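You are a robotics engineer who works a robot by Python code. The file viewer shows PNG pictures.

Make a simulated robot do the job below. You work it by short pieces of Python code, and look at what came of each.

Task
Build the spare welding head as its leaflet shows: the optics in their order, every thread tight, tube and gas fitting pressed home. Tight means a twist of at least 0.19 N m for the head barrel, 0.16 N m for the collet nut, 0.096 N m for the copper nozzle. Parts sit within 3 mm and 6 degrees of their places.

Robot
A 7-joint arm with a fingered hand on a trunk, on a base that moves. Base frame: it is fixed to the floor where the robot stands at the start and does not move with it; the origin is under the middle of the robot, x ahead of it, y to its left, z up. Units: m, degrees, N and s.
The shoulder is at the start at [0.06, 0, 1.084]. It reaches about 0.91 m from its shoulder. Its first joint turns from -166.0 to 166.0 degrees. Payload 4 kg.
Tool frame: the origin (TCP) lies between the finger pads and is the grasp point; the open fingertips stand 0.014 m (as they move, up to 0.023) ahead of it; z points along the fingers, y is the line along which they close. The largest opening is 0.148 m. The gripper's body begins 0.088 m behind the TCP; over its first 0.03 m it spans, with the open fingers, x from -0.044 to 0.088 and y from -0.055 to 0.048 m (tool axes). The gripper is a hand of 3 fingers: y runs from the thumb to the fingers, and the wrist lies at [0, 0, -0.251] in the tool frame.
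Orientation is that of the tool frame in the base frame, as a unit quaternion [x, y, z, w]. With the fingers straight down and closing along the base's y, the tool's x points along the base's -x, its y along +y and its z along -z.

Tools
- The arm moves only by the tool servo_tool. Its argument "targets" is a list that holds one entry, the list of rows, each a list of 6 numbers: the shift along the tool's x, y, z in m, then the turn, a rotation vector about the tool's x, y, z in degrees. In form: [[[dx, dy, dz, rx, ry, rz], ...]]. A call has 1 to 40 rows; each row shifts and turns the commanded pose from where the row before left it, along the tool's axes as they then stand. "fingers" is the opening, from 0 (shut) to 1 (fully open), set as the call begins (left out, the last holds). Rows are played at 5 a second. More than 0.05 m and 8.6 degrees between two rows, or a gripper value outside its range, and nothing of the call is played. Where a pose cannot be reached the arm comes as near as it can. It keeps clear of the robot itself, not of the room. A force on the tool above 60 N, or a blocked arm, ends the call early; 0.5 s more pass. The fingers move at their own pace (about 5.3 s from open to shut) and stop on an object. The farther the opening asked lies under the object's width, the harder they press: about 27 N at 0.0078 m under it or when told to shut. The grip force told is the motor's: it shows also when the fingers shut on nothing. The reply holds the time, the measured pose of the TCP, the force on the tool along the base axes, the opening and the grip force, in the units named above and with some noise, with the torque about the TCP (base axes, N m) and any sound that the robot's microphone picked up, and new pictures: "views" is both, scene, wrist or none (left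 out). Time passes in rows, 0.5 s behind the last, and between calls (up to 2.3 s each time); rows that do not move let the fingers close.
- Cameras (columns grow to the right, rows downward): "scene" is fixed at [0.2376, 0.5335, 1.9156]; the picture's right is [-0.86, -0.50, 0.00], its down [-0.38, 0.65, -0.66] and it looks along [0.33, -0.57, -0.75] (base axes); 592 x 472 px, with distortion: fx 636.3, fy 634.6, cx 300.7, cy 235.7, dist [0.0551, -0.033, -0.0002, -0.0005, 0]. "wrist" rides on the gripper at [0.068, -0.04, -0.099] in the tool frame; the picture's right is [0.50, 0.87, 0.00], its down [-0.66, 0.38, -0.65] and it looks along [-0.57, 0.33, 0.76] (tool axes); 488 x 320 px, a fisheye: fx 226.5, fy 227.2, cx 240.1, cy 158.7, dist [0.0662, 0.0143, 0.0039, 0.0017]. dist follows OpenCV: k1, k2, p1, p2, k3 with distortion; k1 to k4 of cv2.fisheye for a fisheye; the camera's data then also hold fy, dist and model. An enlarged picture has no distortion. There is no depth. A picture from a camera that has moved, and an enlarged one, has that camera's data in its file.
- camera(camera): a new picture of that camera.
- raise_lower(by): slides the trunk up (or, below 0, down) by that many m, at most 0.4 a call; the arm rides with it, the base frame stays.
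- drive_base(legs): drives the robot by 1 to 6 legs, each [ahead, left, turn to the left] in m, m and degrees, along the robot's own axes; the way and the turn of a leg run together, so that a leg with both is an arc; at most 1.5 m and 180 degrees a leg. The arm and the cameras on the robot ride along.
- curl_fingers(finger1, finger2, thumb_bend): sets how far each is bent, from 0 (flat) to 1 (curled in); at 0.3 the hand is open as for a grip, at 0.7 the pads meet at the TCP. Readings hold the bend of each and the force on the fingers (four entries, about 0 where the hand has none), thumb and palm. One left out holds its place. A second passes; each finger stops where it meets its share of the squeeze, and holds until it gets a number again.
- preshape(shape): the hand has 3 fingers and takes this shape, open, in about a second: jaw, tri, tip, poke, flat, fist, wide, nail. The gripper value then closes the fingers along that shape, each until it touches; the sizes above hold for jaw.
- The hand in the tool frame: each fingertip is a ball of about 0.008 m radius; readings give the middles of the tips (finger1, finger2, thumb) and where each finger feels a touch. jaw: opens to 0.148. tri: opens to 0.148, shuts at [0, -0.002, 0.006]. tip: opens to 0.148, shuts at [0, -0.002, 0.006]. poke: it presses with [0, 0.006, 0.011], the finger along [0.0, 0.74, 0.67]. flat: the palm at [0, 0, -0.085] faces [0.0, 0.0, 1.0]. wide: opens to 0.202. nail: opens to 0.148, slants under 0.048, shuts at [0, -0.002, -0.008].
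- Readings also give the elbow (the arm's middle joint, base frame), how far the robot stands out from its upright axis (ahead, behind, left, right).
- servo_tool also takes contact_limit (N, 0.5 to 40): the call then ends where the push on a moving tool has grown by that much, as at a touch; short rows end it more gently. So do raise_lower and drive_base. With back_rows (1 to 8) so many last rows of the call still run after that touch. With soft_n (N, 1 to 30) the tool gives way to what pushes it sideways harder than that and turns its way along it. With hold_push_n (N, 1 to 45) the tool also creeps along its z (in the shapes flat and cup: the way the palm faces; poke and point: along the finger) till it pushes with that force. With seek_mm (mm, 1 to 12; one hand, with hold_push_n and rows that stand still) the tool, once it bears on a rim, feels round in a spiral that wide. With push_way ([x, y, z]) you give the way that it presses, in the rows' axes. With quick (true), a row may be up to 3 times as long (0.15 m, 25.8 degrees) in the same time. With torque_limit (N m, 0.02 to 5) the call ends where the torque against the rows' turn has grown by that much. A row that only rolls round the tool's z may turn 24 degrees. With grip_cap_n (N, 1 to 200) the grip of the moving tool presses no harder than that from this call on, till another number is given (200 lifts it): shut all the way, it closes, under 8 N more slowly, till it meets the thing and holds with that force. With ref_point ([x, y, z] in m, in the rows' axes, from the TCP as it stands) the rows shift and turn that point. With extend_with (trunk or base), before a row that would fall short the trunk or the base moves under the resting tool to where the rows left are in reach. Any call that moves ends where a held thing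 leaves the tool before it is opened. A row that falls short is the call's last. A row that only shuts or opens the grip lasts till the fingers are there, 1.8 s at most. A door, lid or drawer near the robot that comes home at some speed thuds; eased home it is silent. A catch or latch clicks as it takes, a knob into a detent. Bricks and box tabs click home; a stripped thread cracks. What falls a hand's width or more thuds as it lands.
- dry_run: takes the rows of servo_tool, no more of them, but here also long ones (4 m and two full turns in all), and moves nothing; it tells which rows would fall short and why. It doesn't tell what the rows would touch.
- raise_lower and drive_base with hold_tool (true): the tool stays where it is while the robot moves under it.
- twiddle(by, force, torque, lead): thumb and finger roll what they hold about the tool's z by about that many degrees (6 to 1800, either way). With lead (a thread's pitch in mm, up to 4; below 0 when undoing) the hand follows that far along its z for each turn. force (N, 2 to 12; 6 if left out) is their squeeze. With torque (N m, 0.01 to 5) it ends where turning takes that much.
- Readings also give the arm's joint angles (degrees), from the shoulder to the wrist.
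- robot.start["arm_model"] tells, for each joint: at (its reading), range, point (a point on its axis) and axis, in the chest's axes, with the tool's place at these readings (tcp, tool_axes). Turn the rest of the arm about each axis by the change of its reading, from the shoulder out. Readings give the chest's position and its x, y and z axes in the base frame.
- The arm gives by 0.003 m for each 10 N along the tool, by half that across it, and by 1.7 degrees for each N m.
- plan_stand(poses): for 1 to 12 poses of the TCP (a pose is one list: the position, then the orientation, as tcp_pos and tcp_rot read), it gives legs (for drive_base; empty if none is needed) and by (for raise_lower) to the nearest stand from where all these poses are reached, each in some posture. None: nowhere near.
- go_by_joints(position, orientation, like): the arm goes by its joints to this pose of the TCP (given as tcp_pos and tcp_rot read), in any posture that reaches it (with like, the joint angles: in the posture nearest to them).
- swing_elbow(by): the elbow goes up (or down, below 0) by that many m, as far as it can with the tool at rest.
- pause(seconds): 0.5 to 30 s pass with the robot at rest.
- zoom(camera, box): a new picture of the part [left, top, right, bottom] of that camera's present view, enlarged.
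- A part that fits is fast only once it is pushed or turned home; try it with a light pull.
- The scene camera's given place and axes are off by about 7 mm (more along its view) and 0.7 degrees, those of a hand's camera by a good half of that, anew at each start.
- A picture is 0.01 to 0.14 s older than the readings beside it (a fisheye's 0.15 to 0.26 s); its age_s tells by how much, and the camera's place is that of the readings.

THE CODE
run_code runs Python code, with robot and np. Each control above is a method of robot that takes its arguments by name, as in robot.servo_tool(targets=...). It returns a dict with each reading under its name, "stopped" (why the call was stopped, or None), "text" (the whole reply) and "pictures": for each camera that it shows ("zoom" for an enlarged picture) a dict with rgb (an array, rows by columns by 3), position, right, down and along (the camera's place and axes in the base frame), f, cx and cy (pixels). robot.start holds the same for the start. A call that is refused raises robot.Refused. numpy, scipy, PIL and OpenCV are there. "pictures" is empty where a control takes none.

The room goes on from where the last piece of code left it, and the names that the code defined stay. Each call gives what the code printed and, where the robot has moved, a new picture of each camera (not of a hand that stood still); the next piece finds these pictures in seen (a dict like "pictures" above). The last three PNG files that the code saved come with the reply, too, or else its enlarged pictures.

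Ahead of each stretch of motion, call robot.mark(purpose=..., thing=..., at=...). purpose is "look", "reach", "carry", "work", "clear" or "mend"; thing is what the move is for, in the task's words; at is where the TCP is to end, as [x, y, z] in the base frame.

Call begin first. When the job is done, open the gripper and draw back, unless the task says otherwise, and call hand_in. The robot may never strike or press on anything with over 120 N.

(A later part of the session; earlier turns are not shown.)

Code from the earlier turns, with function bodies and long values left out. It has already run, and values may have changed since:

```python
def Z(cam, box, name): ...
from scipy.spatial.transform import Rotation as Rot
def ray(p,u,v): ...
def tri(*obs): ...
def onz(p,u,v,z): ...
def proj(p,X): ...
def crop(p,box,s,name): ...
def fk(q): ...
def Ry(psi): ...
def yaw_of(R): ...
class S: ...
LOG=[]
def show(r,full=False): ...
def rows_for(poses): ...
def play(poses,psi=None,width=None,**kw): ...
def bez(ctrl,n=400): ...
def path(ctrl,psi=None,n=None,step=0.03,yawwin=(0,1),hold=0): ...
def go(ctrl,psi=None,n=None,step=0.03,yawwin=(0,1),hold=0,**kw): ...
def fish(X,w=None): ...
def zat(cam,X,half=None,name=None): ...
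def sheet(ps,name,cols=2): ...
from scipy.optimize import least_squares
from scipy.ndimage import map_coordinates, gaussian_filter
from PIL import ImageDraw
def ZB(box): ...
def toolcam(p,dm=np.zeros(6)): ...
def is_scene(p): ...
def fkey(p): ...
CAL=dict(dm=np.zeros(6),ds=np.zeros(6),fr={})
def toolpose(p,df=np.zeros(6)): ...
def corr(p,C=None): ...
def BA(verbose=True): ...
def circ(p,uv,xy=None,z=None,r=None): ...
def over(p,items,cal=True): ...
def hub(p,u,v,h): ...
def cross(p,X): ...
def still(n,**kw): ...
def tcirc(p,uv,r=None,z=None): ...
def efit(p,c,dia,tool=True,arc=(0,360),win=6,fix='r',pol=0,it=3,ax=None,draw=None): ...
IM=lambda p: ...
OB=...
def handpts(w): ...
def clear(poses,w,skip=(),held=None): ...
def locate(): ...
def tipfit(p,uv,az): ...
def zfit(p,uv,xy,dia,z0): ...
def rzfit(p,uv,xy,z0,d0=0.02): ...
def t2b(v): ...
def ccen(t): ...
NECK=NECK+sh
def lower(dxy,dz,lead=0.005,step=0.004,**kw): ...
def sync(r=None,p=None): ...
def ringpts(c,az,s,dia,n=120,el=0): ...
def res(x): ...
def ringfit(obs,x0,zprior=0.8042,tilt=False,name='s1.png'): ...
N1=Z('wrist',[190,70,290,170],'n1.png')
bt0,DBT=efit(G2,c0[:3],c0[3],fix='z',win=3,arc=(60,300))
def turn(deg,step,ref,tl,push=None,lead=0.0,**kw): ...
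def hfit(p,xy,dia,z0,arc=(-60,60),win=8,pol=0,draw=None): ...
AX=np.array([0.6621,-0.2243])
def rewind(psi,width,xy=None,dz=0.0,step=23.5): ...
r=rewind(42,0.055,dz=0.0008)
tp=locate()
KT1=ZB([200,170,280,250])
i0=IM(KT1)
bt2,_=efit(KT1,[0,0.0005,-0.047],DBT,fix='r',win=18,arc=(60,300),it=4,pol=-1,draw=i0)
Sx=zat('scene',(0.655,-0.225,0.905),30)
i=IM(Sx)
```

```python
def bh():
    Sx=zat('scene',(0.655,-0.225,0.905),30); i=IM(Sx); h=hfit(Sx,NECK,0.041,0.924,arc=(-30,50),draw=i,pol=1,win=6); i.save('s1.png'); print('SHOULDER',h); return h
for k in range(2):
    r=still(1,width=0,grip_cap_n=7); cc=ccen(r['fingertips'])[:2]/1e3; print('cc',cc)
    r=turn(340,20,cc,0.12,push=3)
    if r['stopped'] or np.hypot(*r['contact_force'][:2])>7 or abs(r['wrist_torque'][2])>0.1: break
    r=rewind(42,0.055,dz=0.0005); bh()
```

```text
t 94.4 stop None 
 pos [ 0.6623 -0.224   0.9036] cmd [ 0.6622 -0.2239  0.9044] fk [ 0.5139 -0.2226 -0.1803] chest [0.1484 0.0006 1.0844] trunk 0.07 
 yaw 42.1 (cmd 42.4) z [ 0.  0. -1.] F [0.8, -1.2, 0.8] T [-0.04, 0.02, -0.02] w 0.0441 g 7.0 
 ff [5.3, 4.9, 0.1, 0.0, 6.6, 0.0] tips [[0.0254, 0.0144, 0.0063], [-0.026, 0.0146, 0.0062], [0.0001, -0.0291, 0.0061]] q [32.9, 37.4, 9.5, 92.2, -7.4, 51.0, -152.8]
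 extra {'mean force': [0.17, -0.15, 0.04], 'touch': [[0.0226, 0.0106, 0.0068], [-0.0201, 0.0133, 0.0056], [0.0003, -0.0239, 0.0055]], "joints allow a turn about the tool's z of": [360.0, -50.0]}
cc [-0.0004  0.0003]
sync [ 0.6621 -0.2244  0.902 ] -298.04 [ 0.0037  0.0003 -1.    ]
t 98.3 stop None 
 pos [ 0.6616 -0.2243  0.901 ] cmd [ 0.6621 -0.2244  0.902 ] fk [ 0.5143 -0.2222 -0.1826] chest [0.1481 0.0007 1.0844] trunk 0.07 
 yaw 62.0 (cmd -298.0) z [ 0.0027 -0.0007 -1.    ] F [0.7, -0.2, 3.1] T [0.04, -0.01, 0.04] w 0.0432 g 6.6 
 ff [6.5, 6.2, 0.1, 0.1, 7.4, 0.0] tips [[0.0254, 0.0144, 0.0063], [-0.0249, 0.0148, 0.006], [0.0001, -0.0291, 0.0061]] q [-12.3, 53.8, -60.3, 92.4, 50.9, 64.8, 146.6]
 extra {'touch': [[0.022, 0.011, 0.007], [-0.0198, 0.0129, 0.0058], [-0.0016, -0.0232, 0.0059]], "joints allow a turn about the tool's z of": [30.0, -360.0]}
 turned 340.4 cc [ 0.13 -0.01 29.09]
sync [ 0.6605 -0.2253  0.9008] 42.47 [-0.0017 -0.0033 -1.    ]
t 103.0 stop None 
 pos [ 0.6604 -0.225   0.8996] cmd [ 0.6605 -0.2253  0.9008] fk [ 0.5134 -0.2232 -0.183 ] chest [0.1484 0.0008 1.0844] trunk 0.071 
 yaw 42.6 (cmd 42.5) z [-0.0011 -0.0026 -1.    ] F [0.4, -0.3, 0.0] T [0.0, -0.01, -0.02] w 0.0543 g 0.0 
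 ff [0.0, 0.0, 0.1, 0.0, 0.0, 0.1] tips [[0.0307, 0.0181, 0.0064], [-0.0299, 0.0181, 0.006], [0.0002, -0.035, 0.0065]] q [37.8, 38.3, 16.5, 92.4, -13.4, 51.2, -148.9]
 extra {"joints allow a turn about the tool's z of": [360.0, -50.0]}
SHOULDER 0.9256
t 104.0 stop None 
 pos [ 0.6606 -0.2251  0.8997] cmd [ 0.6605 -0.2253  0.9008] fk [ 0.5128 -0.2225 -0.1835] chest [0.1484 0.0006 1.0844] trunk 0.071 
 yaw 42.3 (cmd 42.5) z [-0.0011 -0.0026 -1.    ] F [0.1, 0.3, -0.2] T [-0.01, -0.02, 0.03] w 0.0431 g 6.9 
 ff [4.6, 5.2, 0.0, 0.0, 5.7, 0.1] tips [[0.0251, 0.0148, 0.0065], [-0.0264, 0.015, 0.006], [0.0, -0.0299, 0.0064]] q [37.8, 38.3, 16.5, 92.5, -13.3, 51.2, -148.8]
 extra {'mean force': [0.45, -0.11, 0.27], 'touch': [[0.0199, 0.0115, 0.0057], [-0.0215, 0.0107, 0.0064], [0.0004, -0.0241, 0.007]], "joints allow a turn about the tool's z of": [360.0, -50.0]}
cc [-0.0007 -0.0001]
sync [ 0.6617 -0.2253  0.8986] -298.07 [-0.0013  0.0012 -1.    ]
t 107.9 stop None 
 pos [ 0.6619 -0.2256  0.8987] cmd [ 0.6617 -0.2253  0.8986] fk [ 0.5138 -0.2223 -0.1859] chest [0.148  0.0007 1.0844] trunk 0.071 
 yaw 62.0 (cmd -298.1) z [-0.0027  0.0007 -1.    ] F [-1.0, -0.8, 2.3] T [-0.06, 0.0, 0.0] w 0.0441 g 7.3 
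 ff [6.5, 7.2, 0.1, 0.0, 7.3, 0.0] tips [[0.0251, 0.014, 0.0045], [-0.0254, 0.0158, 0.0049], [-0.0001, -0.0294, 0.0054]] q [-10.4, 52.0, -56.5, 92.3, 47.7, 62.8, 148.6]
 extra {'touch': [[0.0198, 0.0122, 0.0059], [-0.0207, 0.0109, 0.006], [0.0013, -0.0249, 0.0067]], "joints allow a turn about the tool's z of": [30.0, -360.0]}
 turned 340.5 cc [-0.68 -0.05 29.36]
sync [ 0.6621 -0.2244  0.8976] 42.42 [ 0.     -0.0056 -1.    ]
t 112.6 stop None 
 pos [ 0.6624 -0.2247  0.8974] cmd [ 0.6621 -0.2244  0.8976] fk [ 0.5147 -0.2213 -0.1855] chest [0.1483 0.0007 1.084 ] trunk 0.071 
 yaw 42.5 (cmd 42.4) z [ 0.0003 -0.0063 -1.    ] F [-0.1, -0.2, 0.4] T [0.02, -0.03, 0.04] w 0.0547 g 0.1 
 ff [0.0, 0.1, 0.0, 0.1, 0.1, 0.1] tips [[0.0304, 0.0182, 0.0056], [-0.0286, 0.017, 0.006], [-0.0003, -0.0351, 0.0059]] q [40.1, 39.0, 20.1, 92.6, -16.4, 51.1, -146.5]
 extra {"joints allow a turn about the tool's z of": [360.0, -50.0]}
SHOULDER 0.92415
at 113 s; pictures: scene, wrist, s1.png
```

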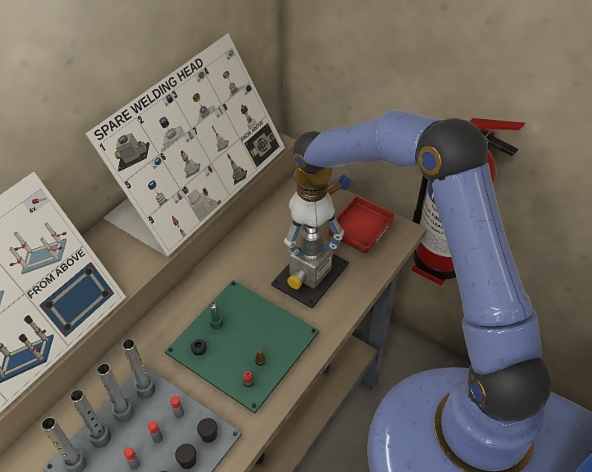

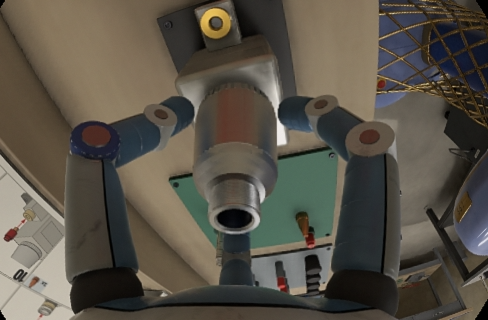

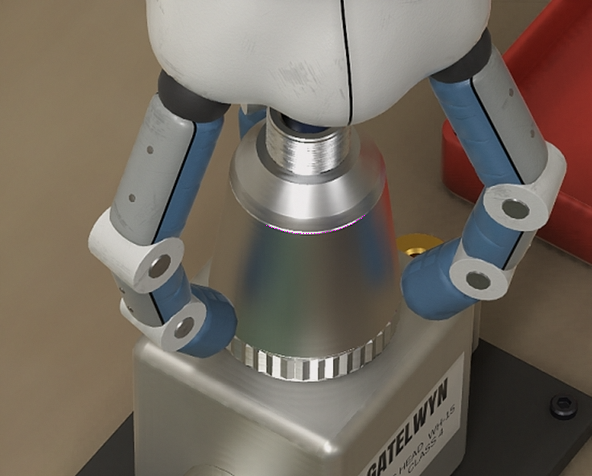

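```python
for k in range(3):
    r=still(1,width=0,grip_cap_n=7); cc=ccen(r['fingertips'])[:2]/1e3; print('cc',cc)
    r=turn(340,20,cc,0.12,push=3)
    if r['stopped'] or np.hypot(*r['contact_force'][:2])>7 or abs(r['wrist_torque'][2])>0.1: break
    r=rewind(42,0.055,dz=0.0025); bh()
print(r['text']); bh()
```

```text
t 113.6 stop None 
 pos [ 0.6621 -0.2251  0.8971] cmd [ 0.6621 -0.2244  0.8976] fk [ 0.5136 -0.2217 -0.1861] chest [0.1484 0.0005 1.084 ] trunk 0.071 
 yaw 42.2 (cmd 42.4) z [-0.0004 -0.0045 -1.    ] F [-0.5, 0.0, -0.3] T [0.01, -0.02, -0.02] w 0.0445 g 6.7 
 ff [5.1, 4.9, 0.0, 0.1, 5.3, 0.0] tips [[0.0253, 0.0153, 0.0059], [-0.0254, 0.0151, 0.0066], [0.0002, -0.0294, 0.0057]] q [40.1, 39.0, 20.0, 92.7, -16.4, 51.1, -146.4]
 extra {'mean force': [-0.28, -0.55, 0.0], 'touch': [[0.0194, 0.0123, 0.0059], [-0.0196, 0.0123, 0.0061], [0.0003, -0.0243, 0.0057]], "joints allow a turn about the tool's z of": [360.0, -50.0]}
cc [0.     0.0001]
sync [ 0.6612 -0.2243  0.8973] -19.97 [ 0.0007 -0.0076 -1.    ]
t 115.0 stop stopped in row 5: the torque grew by the amount asked; the commanded pose is now the measured one 
 pos [ 0.661  -0.2243  0.8971] cmd [ 0.6612 -0.2243  0.8973] fk [ 0.5137 -0.2218 -0.1872] chest [0.1479 0.0009 1.084 ] trunk 0.071 
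 yaw -20.0 (cmd -20.0) z [ 0.0006 -0.0082 -1.    ] F [-3.3, 0.1, 1.5] T [0.01, -0.02, 0.0] w 0.0454 g 7.7 
 ff [4.3, 6.8, 0.0, 0.1, 6.8, 0.0] tips [[0.0241, 0.0154, 0.0053], [-0.0272, 0.0139, 0.0059], [-0.0002, -0.0302, 0.0064]] q [30.1, 37.6, 5.9, 92.9, -5.2, 49.5, -92.4]
 extra {'touch': [[0.0185, 0.0118, 0.0053], [-0.0215, 0.0107, 0.0058], [0.0001, -0.0243, 0.0053]], "joints allow a turn about the tool's z of": [310.0, -120.0], 'stopped in row 5': 'the torque grew by the amount asked; the commanded pose is now the measured one'}
 turned 62.4 cc [-1.11 -0.44 29.77]
t: 115.0
tcp_pos: [0.661, -0.2243, 0.8971]
tcp_rot: [0.174, 0.985, -0.004, 0.001]
contact_force: [-3.3, 0.1, 1.5]
wrist_torque: [0.01, -0.02, 0.0]
gripper_width: 0.0454
grip_force: 7.7
shape: tip
bend: [0.59, 0.58, 0.58]
finger forces: [4.3, 6.8, 0.0, 0.1, 6.8, 0.0]
fingertips: [[0.0241, 0.0154, 0.0053], [-0.0272, 0.0139, 0.0059], [-0.0002, -0.0302, 0.0064]]
touch: [[0.0185, 0.0118, 0.0053], [-0.0215, 0.0107, 0.0058], [0.0001, -0.0243, 0.0053]]
joint angles: [30.1, 37.6, 5.9, 92.9, -5.2, 49.5, -92.4]
elbow: [0.4127, -0.1146, 1.3276]
joints allow a turn about the tool's z of: [310.0, -120.0]
trunk travel left (down, up): [-0.519, 0.071]
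robot x, y, heading: [0.1481, 0.0006, -0.3]
stands out: [0.583, 0.286, 0.322, 0.291]
chest position: [0.1479, 0.0009, 1.084]
chest axes: [[1.0, -0.004, 0.0002], [0.004, 1.0, -0.0002], [-0.0002, 0.0002, 1.0]]
stopped in row 5: the torque grew by the amount asked; the commanded pose is now the measured one
SHOULDER 0.9239
at 115 s; pictures: scene, wrist, s1.png
```

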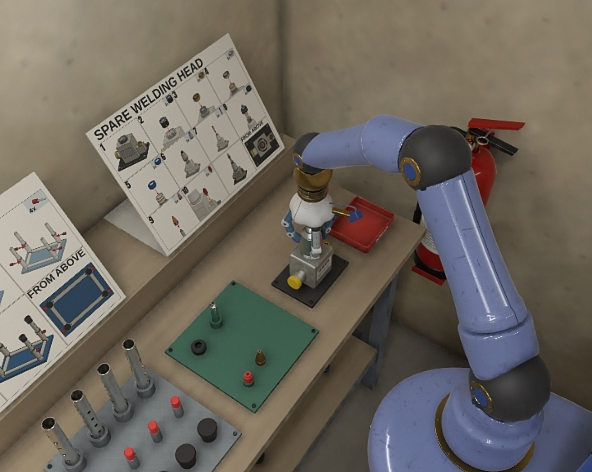

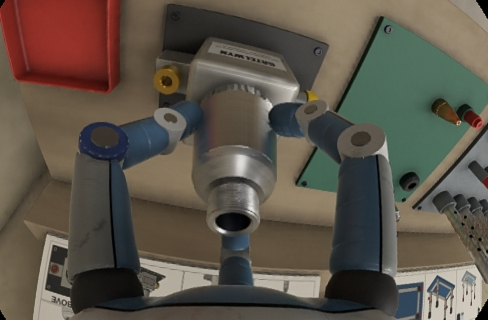

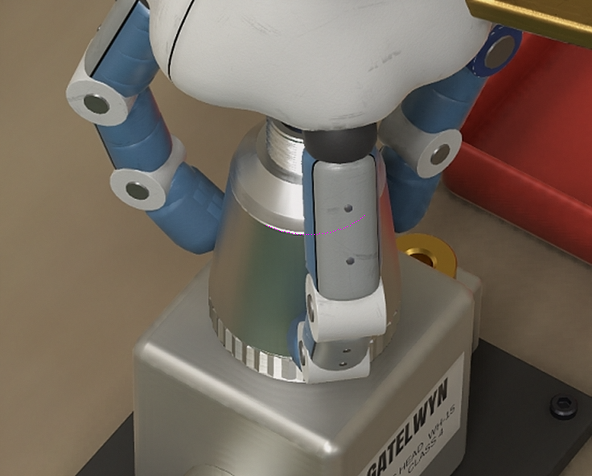

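```python
robot.mark(purpose='work',thing='head barrel: tighten',at=[float(x) for x in S.P])
r=still(1,width=0,grip_cap_n=16); cc=ccen(r['fingertips'])[:2]/1e3
Ka=ZB([195,65,285,155])
r=turn(5,1,cc,0.26)
Kb=ZB([195,65,285,155]); sheet([Ka,Kb],'k.png')
```

```text
t 115.6 stop None 
 pos [ 0.6611 -0.2245  0.8971] cmd [ 0.6612 -0.2243  0.8973] fk [ 0.5134 -0.2213 -0.1872] chest [0.1479 0.0007 1.084 ] trunk 0.071 
 yaw -20.3 (cmd -20.0) z [ 0.0029 -0.0066 -1.    ] F [-2.9, 0.6, 0.5] T [0.04, -0.02, 0.0] w 0.0445 g 16.2 
 ff [12.5, 14.3, 0.0, 0.1, 14.1, 0.0] tips [[0.0235, 0.0145, 0.0052], [-0.0256, 0.0131, 0.0053], [0.001, -0.0296, 0.0049]] q [30.1, 37.6, 5.9, 92.9, -5.1, 49.6, -92.3]
 extra {'mean force': [-2.79, 0.56, 1.5], 'touch': [[0.0192, 0.0115, 0.0059], [-0.0216, 0.0106, 0.006], [0.0005, -0.0238, 0.0061]], "joints allow a turn about the tool's z of": [310.0, -120.0]}
sync [ 0.6618 -0.2241  0.8963] -24.86 [-0.001  -0.0034 -1.    ]
t 116.9 stop None 
 pos [ 0.6623 -0.2237  0.8953] cmd [ 0.6618 -0.2241  0.8963] fk [ 0.5137 -0.2224 -0.1871] chest [0.1483 0.0006 1.084 ] trunk 0.071 
 yaw -24.8 (cmd -24.9) z [-0.0009 -0.0039 -1.    ] F [0.2, -1.0, 1.0] T [0.01, -0.03, 0.19] w 0.0446 g 16.7 
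 ff [15.0, 13.6, 0.1, 0.0, 15.3, 0.0] tips [[0.0253, 0.0128, 0.0053], [-0.0256, 0.0149, 0.0048], [0.001, -0.0296, 0.0049]] q [29.5, 37.7, 4.9, 92.6, -4.2, 49.8, -88.3]
 extra {'touch': [[0.021, 0.0107, 0.0064], [-0.0207, 0.0125, 0.0065], [-0.0003, -0.0236, 0.0066]], "joints allow a turn about the tool's z of": [300.0, -120.0]}
 turned 4.9 cc [-0.74 -0.44 29.21]
at 117 s; pictures: scene, wrist, k.png
```

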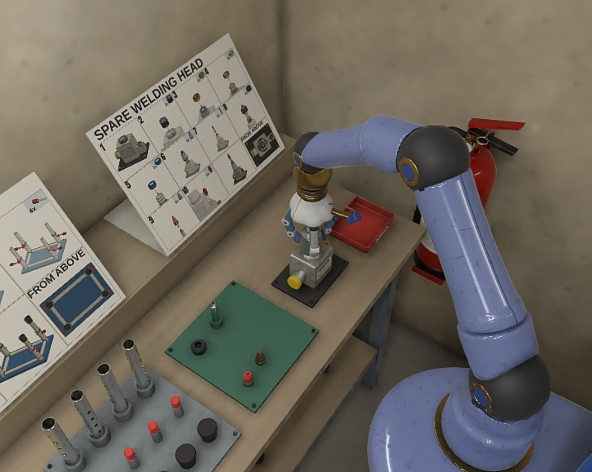

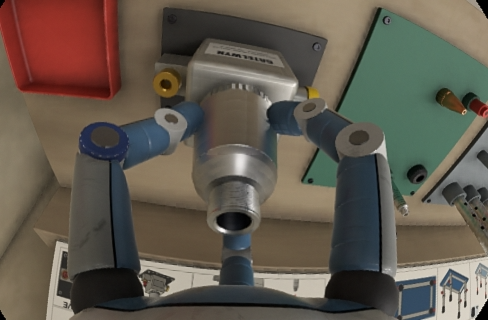

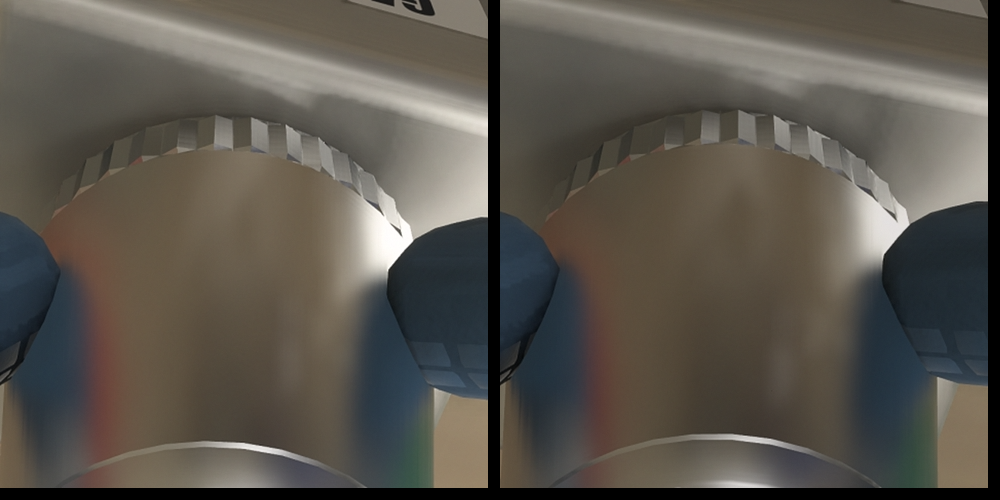

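```python
Sa=zat('scene',(0.655,-0.225,0.885),18)
r=turn(3,1,cc,0.13)
Sb=zat('scene',(0.655,-0.225,0.885),18); sheet([Sa,Sb],'k.png'); print(r['text'])
```

```text
sync [ 0.6623 -0.2246  0.8971] -26.7 [ 0.0018 -0.0077 -1.    ]
t 118.1 stop stopped in row 3: the torque grew by the amount asked; the commanded pose is now the measured one 
 pos [ 0.6627 -0.224   0.8953] cmd [ 0.6623 -0.2246  0.8971] fk [ 0.5147 -0.2221 -0.1868] chest [0.1482 0.0007 1.084 ] trunk 0.071 
 yaw -26.7 (cmd -26.7) z [ 0.0025 -0.0068 -1.    ] F [0.1, 0.3, 0.6] T [0.08, 0.07, 0.33] w 0.0445 g 15.4 
 ff [15.6, 13.8, 0.0, 0.0, 14.8, 0.0] tips [[0.0264, 0.0132, 0.0048], [-0.0242, 0.0156, 0.0054], [0.001, -0.0296, 0.0049]] q [29.0, 37.6, 4.4, 92.7, -4.0, 49.5, -86.5]
 extra {'touch': [[0.0211, 0.0114, 0.0056], [-0.0201, 0.0123, 0.0064], [-0.0004, -0.0239, 0.0067]], "joints allow a turn about the tool's z of": [300.0, -120.0], 'stopped in row 3': 'the torque grew by the amount asked; the commanded pose is now the measured one'}
 turned 1.8 cc [ 0.4  -0.31 29.3 ]
t: 118.1
tcp_pos: [0.6627, -0.224, 0.8953]
tcp_rot: [0.231, 0.973, -0.003, 0.002]
contact_force: [0.1, 0.3, 0.6]
wrist_torque: [0.08, 0.07, 0.33]
gripper_width: 0.0445
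grip_force: 15.4
shape: tip
bend: [0.59, 0.59, 0.58]
finger forces: [15.6, 13.8, 0.0, 0.0, 14.8, 0.0]
fingertips: [[0.0264, 0.0132, 0.0048], [-0.0242, 0.0156, 0.0054], [0.001, -0.0296, 0.0049]]
touch: [[0.0211, 0.0114, 0.0056], [-0.0201, 0.0123, 0.0064], [-0.0004, -0.0239, 0.0067]]
joint angles: [29.0, 37.6, 4.4, 92.7, -4.0, 49.5, -86.5]
elbow: [0.4119, -0.1135, 1.3285]
joints allow a turn about the tool's z of: [300.0, -120.0]
trunk travel left (down, up): [-0.519, 0.071]
robot x, y, heading: [0.1482, 0.0006, -0.3]
stands out: [0.583, 0.286, 0.322, 0.289]
chest position: [0.1482, 0.0007, 1.084]
chest axes: [[1.0, -0.0041, -0.0001], [0.0041, 1.0, 0.0], [0.0001, 0.0, 1.0]]
stopped in row 3: the torque grew by the amount asked; the commanded pose is now the measured one
at 118 s; pictures: scene, wrist, k.png
```

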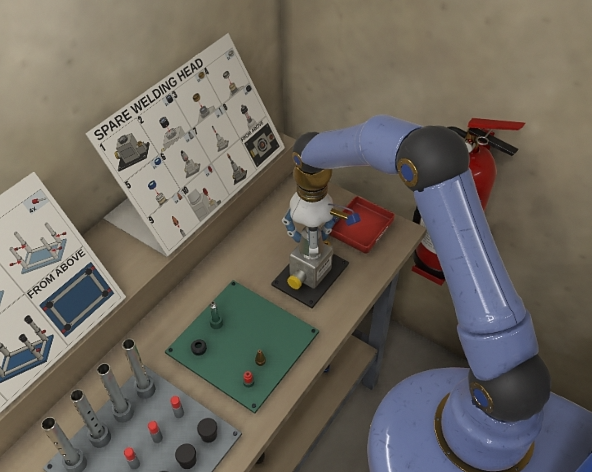

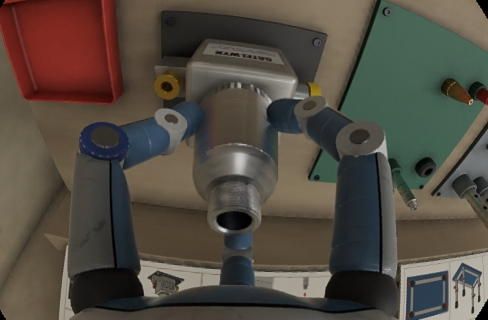

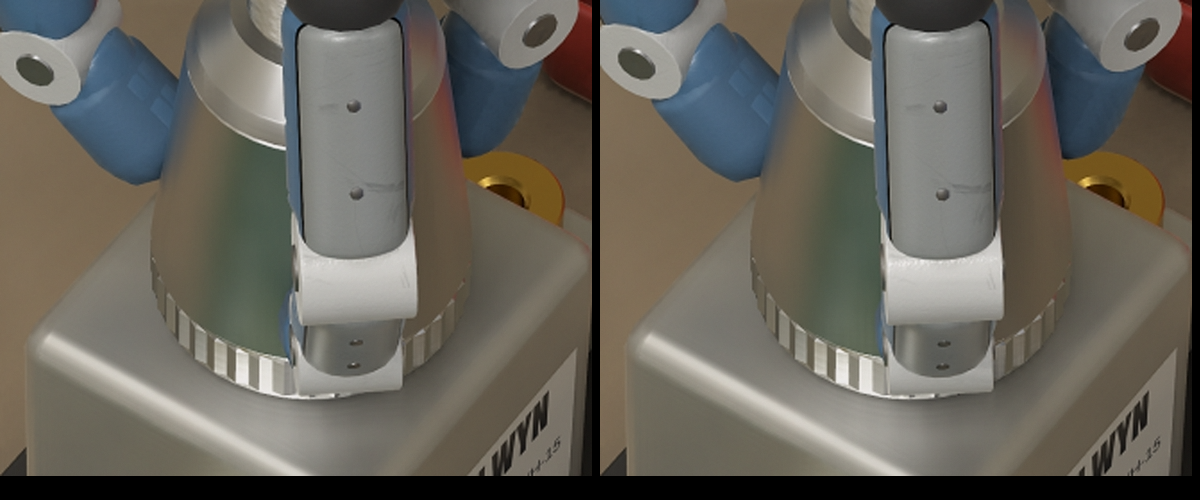

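```python
nt=toolpose(N1)[1].T@(NECK-np.array([0.6604,-0.2249,0.9203])); print('neck top/base in tool',nt[2],zfit(N1,[(228,72)],nt,0.041,0.042),zfit(N1,[(228,46)],nt,0.042,0.052))
OB['stack']=(NECK[0],NECK[1],[(0.027,0.88),(0.025,0.90),(0.022,0.93),(0.015,0.938),(0.011,0.952)])
robot.mark(purpose='clear',thing='head barrel',at=[0.662,-0.2243,0.98])
r=still(1,width=0.055)
tb=np.array([0.7644,-0.0057])
pa=path([S.P+[0,0,0.12],S.P+[0,0,0.16],[0.72,-0.10,0.97],[tb[0],tb[1],0.98],[tb[0],tb[1],0.93],[tb[0],tb[1],0.850]],psi=10,step=0.045,hold=1)
cl=clear(pa[1:],0.055); print(len(pa),cl)
if min(cl.values())>1:
    robot.mark(purpose='reach',thing='tube',at=[float(tb[0]),float(tb[1]),0.85])
    r=play(pa,psi=10)
    G1=Z('wrist',[175,60,305,190],'g1.png'); print(toolpose(G1)[0])
    N1s=zat('scene',(0.655,-0.225,0.91),26,'n1s.png')
```

```text
neck top/base in tool 0.041605325065594244 43.13 51.74
t 119.4 stop None 
 pos [ 0.6627 -0.2241  0.8951] cmd [ 0.6623 -0.2246  0.8971] fk [ 0.5142 -0.2224 -0.1873] chest [0.1483 0.0006 1.084 ] trunk 0.071 
 yaw -27.1 (cmd -26.7) z [ 0.002  -0.0087 -1.    ] F [-0.3, 0.2, 0.1] T [0.0, 0.0, -0.02] w 0.0541 g 0.1 
 ff [0.1, 0.1, 0.0, 0.0, 0.1, 0.1] tips [[0.0303, 0.0167, 0.006], [-0.0304, 0.0178, 0.0056], [0.0002, -0.035, 0.0067]] q [28.9, 37.6, 4.2, 92.8, -3.9, 49.4, -86.0]
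 extra {'mean force': [0.18, 0.02, 0.22], "joints allow a turn about the tool's z of": [300.0, -120.0]}
15 {'tube': np.float64(18.7), 'body': np.float64(28.3), 'stack': np.float64(3.6)}
t 122.6 stop None 
 pos [ 0.7656 -0.0063  0.849 ] cmd [ 0.7644 -0.0057  0.85  ] fk [ 0.6169 -0.003  -0.2341] chest [0.1483 0.0006 1.084 ] trunk 0.071 
 yaw 9.5 (cmd 10.0) z [ 0.0003 -0.004  -1.    ] F [0.5, 0.0, 1.0] T [-0.02, 0.01, 0.0] w 0.0548 g 0.0 
 ff [0.0, 0.0, 0.0, 0.1, 0.0, 0.0] tips [[0.0311, 0.0166, 0.0058], [-0.0304, 0.0178, 0.0056], [0.0002, -0.035, 0.0067]] q [8.9, 50.7, 14.1, 78.6, -14.1, 52.4, -90.9]
 extra {"joints allow a turn about the tool's z of": [310.0, -100.0]}
g1.png (488, 488, 3) {'position': array([ 0.7049, -0.0561,  0.9496]), 'right': array([-0.6354,  0.7721, -0.0056]), 'down': array([0.5834, 0.4847, 0.6517]), 'along': array([ 0.506 ,  0.4109, -0.7584]), 'f': 788.5, 'cx': 244.2, 'cy': 372.5, 'age_s': 0.179}
[ 0.766  -0.0065  0.8501]
at 123 s; pictures: scene, wrist, g1.png, n1s.png
```

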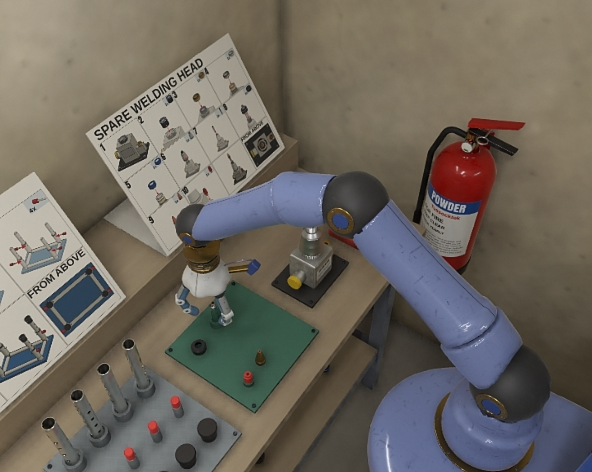

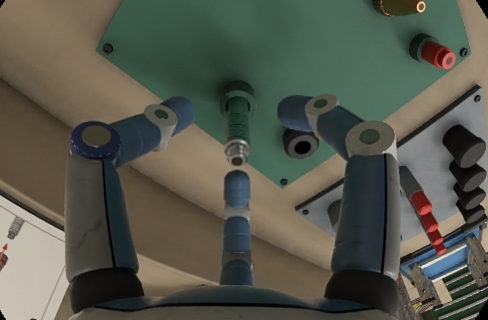

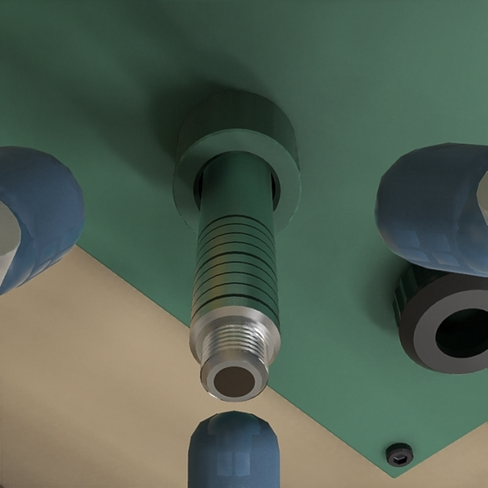

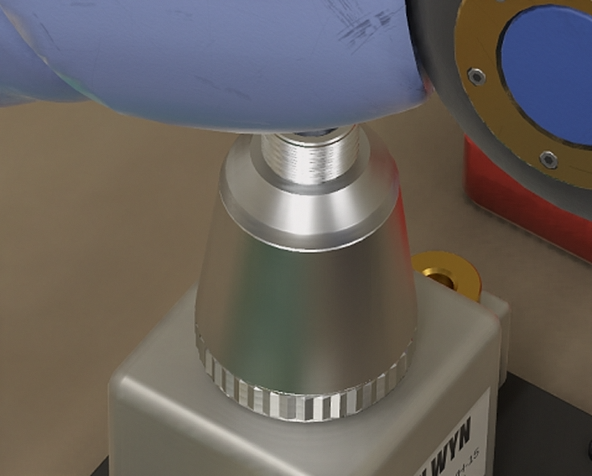

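```python
TT=ZB([210,130,262,182]); c0=onz(toolcam(G1,CAL['dm']),234,382,-0.0175); i=IM(TT)
tt0,DTT=efit(TT,c0,0.006,fix='z',win=8,pol=1,draw=i)
hc,_=tcirc(G1,[(172,184),(301,184),(236,128),(190,225),(283,225)],z=0.041); print('holder',hc*1e3)
T=S.P+t2b([0.6*tt0[0],0.6*tt0[1],0])
r=play([(T,S.R)]*9,width=0,grip_cap_n=15); print(ccen(r['fingertips']))
TT1=ZB([210,130,262,182]); i1=IM(TT1); tt1,_=efit(TT1,[0.4*tt0[0],0.4*tt0[1],tt0[2]],DTT,fix='z',win=22,pol=1,draw=i1,it=5)
G2=ZB([175,60,305,190]); sheet([i,i1,G2],'s1.png',3)
```

```text
fit c(mm) [  1.39   0.11 -17.5 ] dia 5.99 med 0.00
holder [ 1.8117  0.147  41.     25.6808]
t 126.4 stop None 
 pos [ 0.7656 -0.006   0.8494] cmd [ 0.7636 -0.0058  0.85  ] fk [ 0.6163 -0.0035 -0.2346] chest [0.1483 0.0007 1.084 ] trunk 0.071 
 yaw 9.5 (cmd 10.0) z [ 0.0023 -0.0038 -1.    ] F [-0.6, 0.8, 0.3] T [0.0, 0.01, -0.01] w 0.0083 g 10.6 
 ff [10.3, 8.9, 0.0, 0.0, 9.9, 0.0] tips [[0.0118, 0.0072, 0.0058], [-0.011, 0.0062, 0.0055], [-0.0001, -0.0083, 0.0053]] q [8.9, 50.6, 14.0, 78.9, -14.1, 52.1, -90.9]
 extra {'mean force': [-0.21, -0.06, -0.09], 'touch': [[0.0068, 0.0056, 0.0059], [-0.006, 0.004, 0.0046], [0.0, -0.0036, 0.0053]], "joints allow a turn about the tool's z of": [310.0, -100.0]}
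[ 0.54  3.53 11.84]
  fit c(mm) [  2.27  -0.44 -17.5 ] dia 5.78 med 0.11
at 126 s; pictures: scene, wrist, s1.png
```

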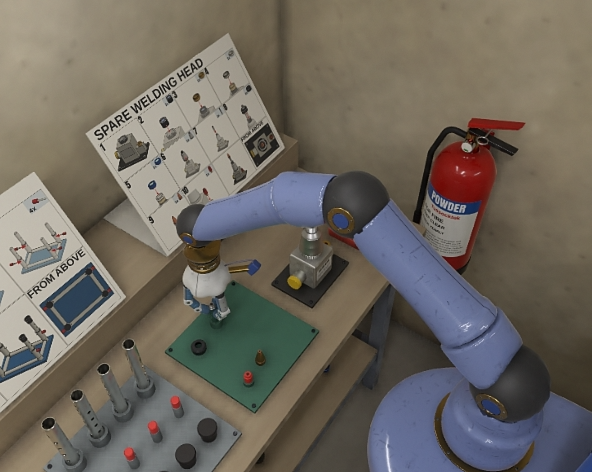

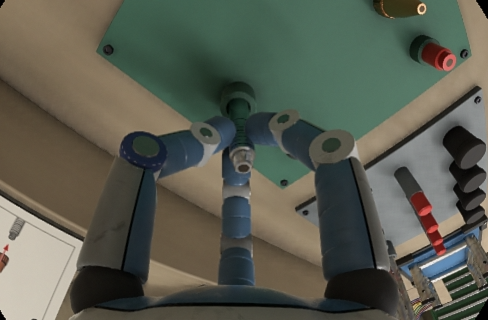

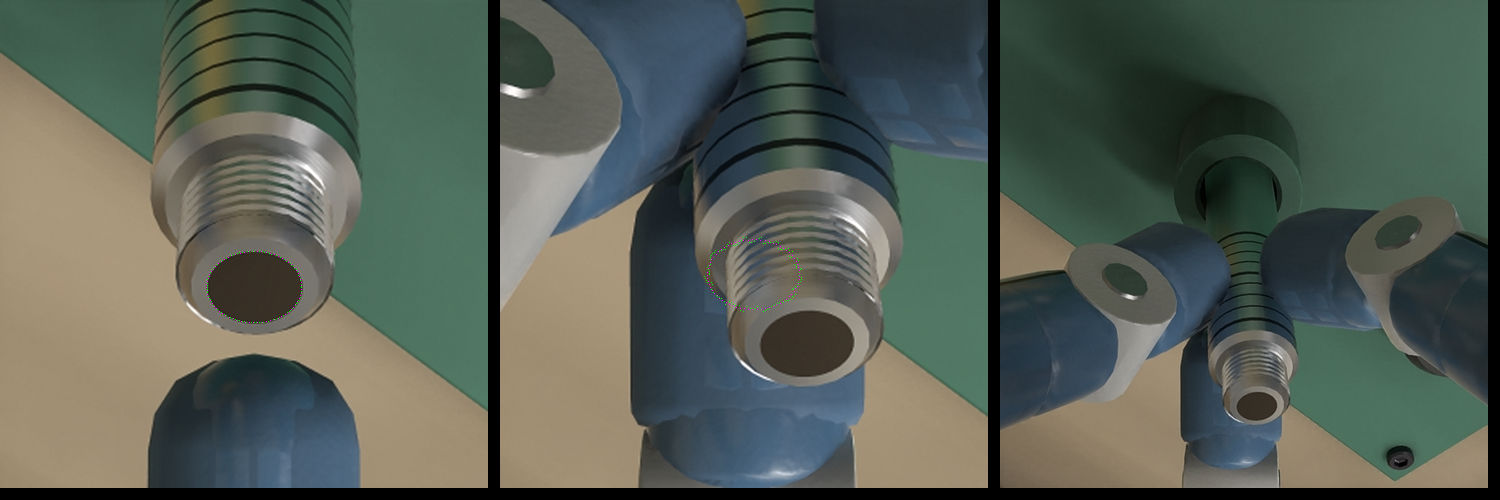

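```python
tt1,_=efit(TT1,onz(toolcam(TT1,CAL['dm']),307,343,-0.0178),DTT,fix='z',win=5,pol=1)
hc,_=tcirc(G2,[(174,190),(302,190),(237,134)],z=0.0408); print(hc*1e3)
tbot=np.array([hc[0],hc[1],0.0605]); axt=(tbot-tt1)/np.linalg.norm(tbot-tt1); print(axt,np.degrees(np.arccos(axt[2])))
def plumb(psi,axt):
    v=np.cross(axt,[0,0,1.]); return Ry(psi)@Rot.from_rotvec(v/np.linalg.norm(v)*np.arcsin(np.linalg.norm(v))).as_matrix()
def tilted(pa,axt,win=(0.35,0.85)):
    v=np.cross(axt,[0,0,1.]); n=len(pa)
    return [(p_,R_@Rot.from_rotvec(v*np.clip(((k+1)/n-win[0])/(win[1]-win[0]),0,1)).as_matrix()) for k,(p_,R_) in enumerate(pa)]
sync(); BT=np.array([0.6615,-0.2240,0.9497])
Rg=plumb(10,axt); T=BT+[0,0,0.014]-Rg@tbot; print(T)
OB['tube']=(0.7644,-0.0057,[(0.013,0.809)])
pa=tilted(path([S.P+[0,0,0.10],S.P+[0,0,0.20],[0.70,-0.15,1.07],T+[0,0,0.05],T],psi=10,step=0.035,hold=1),axt)
cl=clear(pa[3:],0.01,held=(0.008,0.061)); print(len(pa),cl,[np.round(p_-S.P,4) for p_,_ in pa[:4]])
if min(cl.values())>4:
    robot.mark(purpose='carry',thing='tube',at=[float(T[0]),float(T[1]),0.99])
    r=play(pa,psi=10)
    G1=Z('wrist',[200,65,280,145],'g1.png'); print(toolpose(G1)[0]); TT2=ZB([210,130,262,182]); tt2,_=efit(TT2,tt1,DTT,fix='z',win=14,pol=1,it=4)
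    N1s=zat('scene',(0.655,-0.225,0.99),30,'n1s.png')
```

```text
fit c(mm) [ -0.9    5.29 -17.8 ] dia 5.91 med 0.06
[ 0.8203  1.0771 40.8    25.872 ]
[ 0.0219 -0.0537  0.9983] 3.326667317833229
sync [ 0.765  -0.0067  0.8494] 9.5 [ 0.0012 -0.0051 -1.    ]
[ 0.6618 -0.2283  1.0241]
18 {'stack': np.float64(10.7)} [array([-0.    , -0.    ,  0.0039]), array([-0.    , -0.    ,  0.0151]), array([-0.0002, -0.0004,  0.0325]), array([-0.0008, -0.0018,  0.0552])]
t 130.3 stop None 
 pos [ 0.6627 -0.2286  1.0248] cmd [ 0.6618 -0.2283  1.0241] fk [ 0.5141 -0.2274 -0.0591] chest [0.1482 0.0007 1.084 ] trunk 0.071 
 yaw 9.8 (cmd 10.0) z [ 0.0094  0.055  -0.9984] F [-0.4, -0.5, -0.3] T [-0.01, 0.03, 0.0] w 0.0088 g 10.9 
 ff [10.6, 9.1, 0.1, 0.1, 9.8, 0.1] tips [[0.0118, 0.0072, 0.0058], [-0.011, 0.0062, 0.0055], [-0.0001, -0.0083, 0.0053]] q [38.6, 30.2, 15.4, 81.9, -4.9, 69.7, -123.6]
 extra {'touch': [[0.0079, 0.005, 0.0057], [-0.0057, 0.0039, 0.0055], [0.0001, -0.0037, 0.0071]], "joints allow a turn about the tool's z of": [340.0, -80.0]}
g1.png (488, 488, 3) {'position': array([ 0.6005, -0.2854,  1.1212]), 'right': array([-0.6424,  0.7655,  0.0365]), 'down': array([0.5745, 0.4495, 0.684 ]), 'along': array([ 0.5073,  0.4604, -0.7285]), 'f': 1300.3, 'cx': 244.2, 'cy': 566.5, 'age_s': 0.169}
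[ 0.6618 -0.2294  1.0254]
  fit c(mm) [ -0.51   5.01 -17.8 ] dia 5.97 med 0.04
at 130 s; pictures: scene, wrist, g1.png, n1s.png
```

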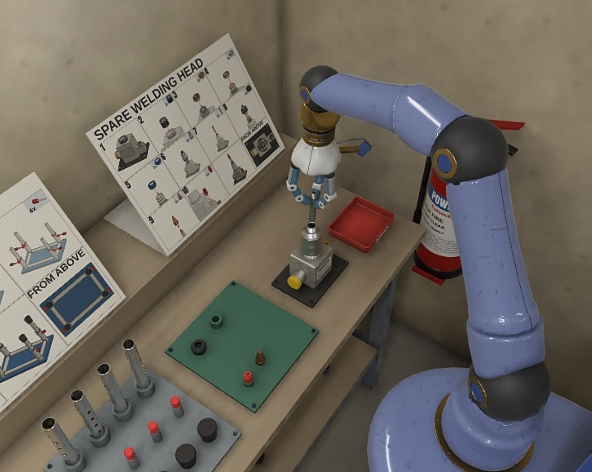

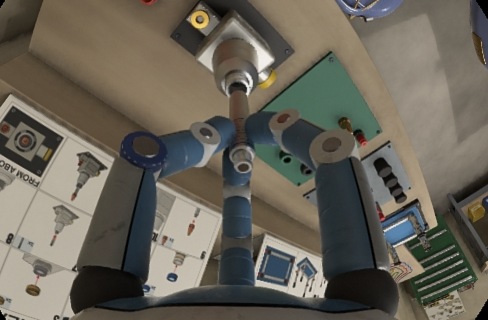

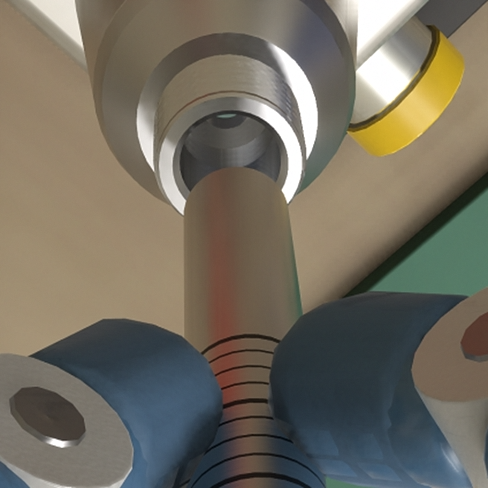

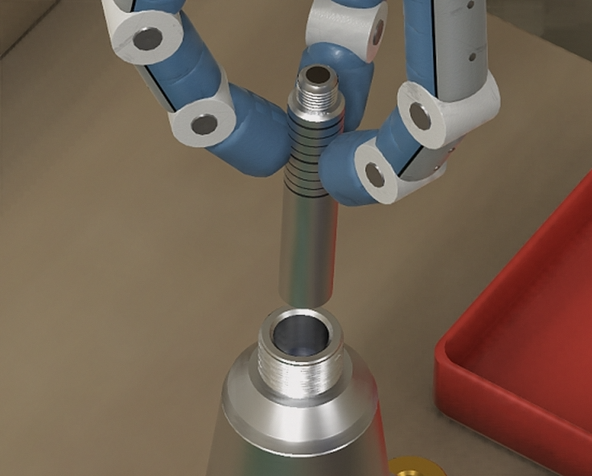

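```python
def circ2(obs,z0,dia=None,d0=0.02):
    qs=[(corr(p),uv) for p,uv in obs]; c0=np.mean([onz(qs[0][0],u,v,z0) for u,v in qs[0][1]],0)
    def res(x): return [(np.linalg.norm(onz(q,u,v,x[2])[:2]-x[:2])-(x[3] if dia is None else dia)/2)*1e3 for q,uv in qs for u,v in uv]
    s=least_squares(res,np.r_[c0,d0],x_scale=0.001); print('  c2',np.round(s.x*1e3,2),'rms %.2f'%np.sqrt(np.mean(s.fun**2))); return s.x[:3]
cB=circ2([(G1,[(159,162),(302,162),(230,96),(180,114),(281,114),(175,204),(290,200)]),(N1s,[(261,333),(340,333),(300,362),(273,354),(328,354)])],0.95)
cb=circ2([(G1,[(236,167),(205,176),(266,176),(187,200),(285,200)]),(N1s,[(305,309),(285,303),(325,303),(279,289),(333,291)])],0.965,dia=0.014)
u2,v2=proj(toolcam(TT2,CAL['dm']),tt2); ctp,e=tri((corr(TT2),u2,v2),(corr(N1s),318,74)); print(ctp,e)
a_=(cb-ctp); print('len',np.linalg.norm(a_),'axis',a_/np.linalg.norm(a_),'offset',cB-cb)
sheet([over(G1,[(cB,[(0.0207,cB[2])]),(cb,[(0.014,cb[2])])]),over(N1s,[(cB,[(0.0207,cB[2])]),(cb,[(0.014,cb[2])])])],'s1.png')
```

```text
c2 [ 662.49 -223.84  949.26   20.59] rms 0.29
  c2 [ 661.55 -224.3   966.12   20.  ] rms 0.42
[ 0.6601 -0.2259  1.044 ] [0.6, 0.6]
len 0.07790764007830646 axis [ 0.0183  0.0205 -0.9996] offset [ 0.0009  0.0005 -0.0169]
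at 130 s; pictures: s1.png
```

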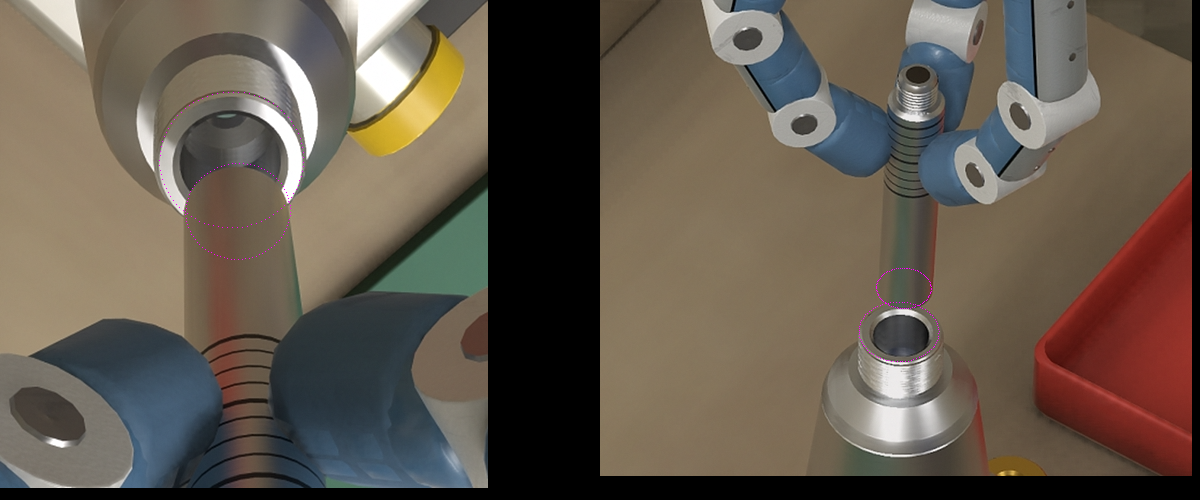

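```python
a_=a_/np.linalg.norm(a_); rv=np.cross(a_,[0,0,-1.])*0.85
tpos=toolpose(G1)[0]; arm=tpos-cb; P0=S.P.copy(); Rs=S.R.copy(); off=np.r_[(cB-cb)[:2],0]
def pose_at(f_,dz):
    Q=Rot.from_rotvec(rv*f_).as_matrix(); return (P0-arm+Q@arm+off*f_-[0,0,dz],Q@Rs)
pa=[pose_at(0.6,0.004),pose_at(1,0.008)]+[pose_at(1,z_) for z_ in np.arange(0.012,0.0521,0.004)]
robot.mark(purpose='work',thing='tube: press it into the barrel',at=[float(x) for x in pa[-3][0]])
r=play(pa,contact_limit=5); sync()
G1=Z('wrist',[200,75,280,155],'g1.png'); TT2=ZB([210,130,262,182]); tt3,_=efit(TT2,tt2,DTT,fix='z',win=14,pol=1,it=4)
N1s=zat('scene',(0.655,-0.225,0.99),30,'n1s.png')
```

```text
t 133.1 stop stopped in row 12: the force on the tool changed by as much as was asked; the commanded pose now lies on the row's line, as far along as the tool got 
 pos [ 0.6629 -0.2274  0.9876] cmd [ 0.6636 -0.2269  0.9721] fk [ 0.5159 -0.2253 -0.0962] chest [ 0.1484 -0.0006  1.0836] trunk 0.071 
 yaw 9.9 (cmd 10.0) z [ 0.0005  0.0402 -0.9992] F [-2.0, 0.4, 1.9] T [0.03, -0.02, 0.0] w 0.0089 g 15.0 
 ff [15.0, 13.2, 0.0, 0.0, 13.9, 0.0] tips [[0.012, 0.0066, 0.0051], [-0.011, 0.0062, 0.0055], [-0.0001, -0.0083, 0.0053]] q [37.6, 32.4, 14.9, 85.1, -6.4, 64.5, -122.3]
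 extra {'touch': [[0.0081, 0.0055, 0.0048], [-0.0061, 0.0039, 0.0056], [0.0004, -0.0036, 0.005]], "joints allow a turn about the tool's z of": [340.0, -80.0], 'heard': 'snap', 'stopped in row 12': "the force on the tool changed by as much as was asked; the commanded pose now lies on the row's line, as far along as the tool got"}
sync [ 0.6632 -0.2277  0.9875] 9.94 [ 0.0006  0.0403 -0.9992]
g1.png (488, 488, 3) {'position': array([ 0.6026, -0.2823,  1.0844]), 'right': array([-0.6423,  0.7659,  0.0299]), 'down': array([0.5792, 0.4594, 0.6735]), 'along': array([ 0.5021,  0.4498, -0.7387]), 'f': 1320.9, 'cx': 244.5, 'cy': 509.2, 'age_s': 0.169}
  fit c(mm) [ -1.22   5.53 -17.8 ] dia 5.97 med 0.04
at 133 s; pictures: scene, wrist, g1.png, n1s.png
```

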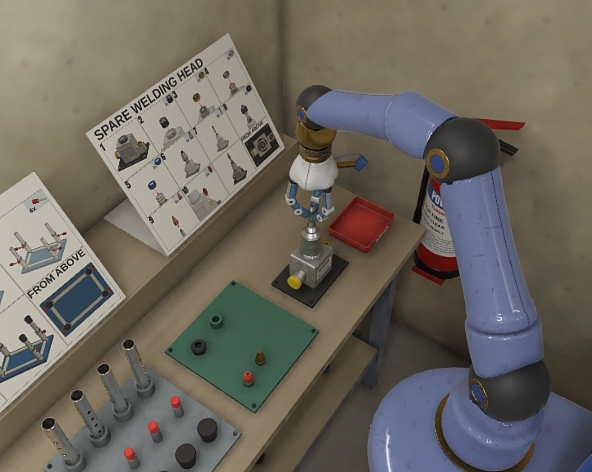

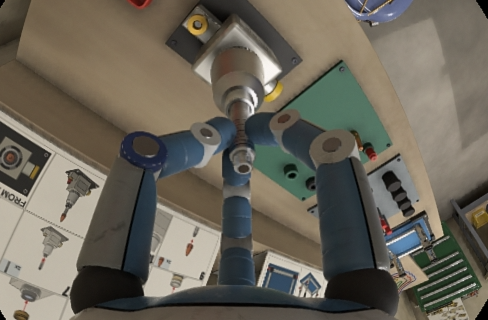

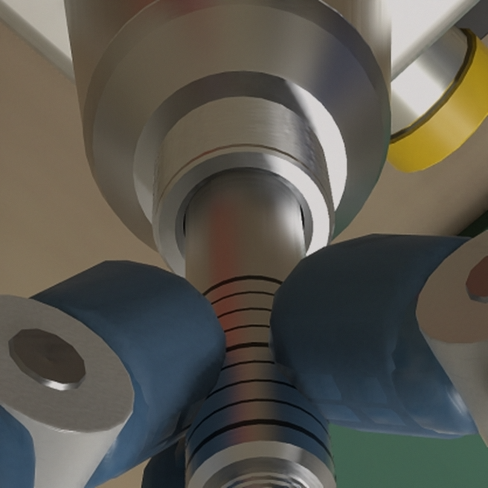

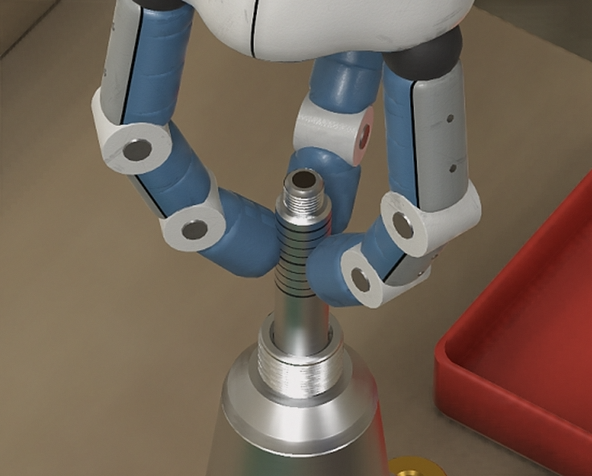

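```python
def tubetop(z0=1.006):
    p=zat('scene',(0.655,-0.225,z0+0.008),14); i=IM(p); c,_=efit(p,[0.662,-0.224,z0],0.006,tool=False,fix='',win=14,pol=1,it=5,draw=i)
    o,d=ray(corr(p),*proj(corr(p),c)); s=np.dot(np.array([0.662,-0.224])-o[:2],d[:2])/np.dot(d[:2],d[:2]); print('  tube top',o+s*d); return i
ia=tubetop()
P0=S.P.copy()
r=play([(P0-[0.0003,0,z_],S.R) for z_ in (0.0015,0.003,0.0045,0.0055)],contact_limit=18); ib=tubetop(); sync()
P0=S.P.copy(); up=0.0055 if not r['stopped'] else 0.001
r=play([(P0+[0,0,z_],S.R) for z_ in (up/2,up,up+0.001,up+0.002)]); ic=tubetop(); sync()
sheet([ia,ib,ic],'s1.png',3)
```

```text
fit c(mm) [ 662.38 -224.51 1006.  ] dia 6.00 med 0.06
  tube top [ 0.6621 -0.224   1.0066]
t 134.0 stop None 
 pos [ 0.6635 -0.2288  0.986 ] cmd [ 0.6629 -0.2277  0.982 ] fk [ 0.5164 -0.2254 -0.0976] chest [ 0.1479 -0.0005  1.0839] trunk 0.071 
 yaw 9.9 (cmd 9.9) z [ 0.0067  0.0387 -0.9992] F [-2.5, -1.3, 12.8] T [0.0, 0.06, -0.03] w 0.0084 g 15.1 
 ff [16.4, 13.8, 0.0, 0.1, 15.9, 0.0] tips [[0.012, 0.0066, 0.0051], [-0.011, 0.0062, 0.0055], [-0.0001, -0.0083, 0.0053]] q [37.6, 32.5, 14.9, 85.2, -6.4, 64.2, -122.2]
 extra {'touch': [[0.0076, 0.0048, 0.005], [-0.006, 0.0042, 0.0043], [-0.0005, -0.0039, 0.0055]], "joints allow a turn about the tool's z of": [340.0, -80.0]}
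  fit c(mm) [ 662.31 -224.42 1006.  ] dia 6.00 med 0.06
  tube top [ 0.6621 -0.224   1.0065]
sync [ 0.6636 -0.2281  0.9863] 9.88 [ 0.004   0.0402 -0.9992]
t 135.0 stop None 
 pos [ 0.6629 -0.2281  0.9873] cmd [ 0.6636 -0.2281  0.9938] fk [ 0.5156 -0.2247 -0.0955] chest [ 0.1488 -0.0008  1.0836] trunk 0.071 
 yaw 9.9 (cmd 9.9) z [ 0.0005  0.0402 -0.9992] F [0.1, 0.2, -1.4] T [-0.02, -0.02, 0.0] w 0.0081 g 15.2 
 ff [13.5, 12.6, 0.0, 0.0, 14.0, 0.1] tips [[0.012, 0.0066, 0.0051], [-0.011, 0.0062, 0.0055], [0.0001, -0.0088, 0.0061]] q [37.6, 32.2, 14.9, 85.3, -6.3, 64.4, -122.2]
 extra {'touch': [[0.0075, 0.0054, 0.0049], [-0.0061, 0.0043, 0.0049], [0.0002, -0.0044, 0.0061]], "joints allow a turn about the tool's z of": [340.0, -80.0]}
  fit c(mm) [ 662.13 -224.38 1006.  ] dia 6.00 med 0.06
  tube top [ 0.6619 -0.224   1.0063]
sync [ 0.663  -0.2278  0.9879] 9.89 [ 0.0014  0.0406 -0.9992]
at 135 s; pictures: scene, wrist, s1.png
```

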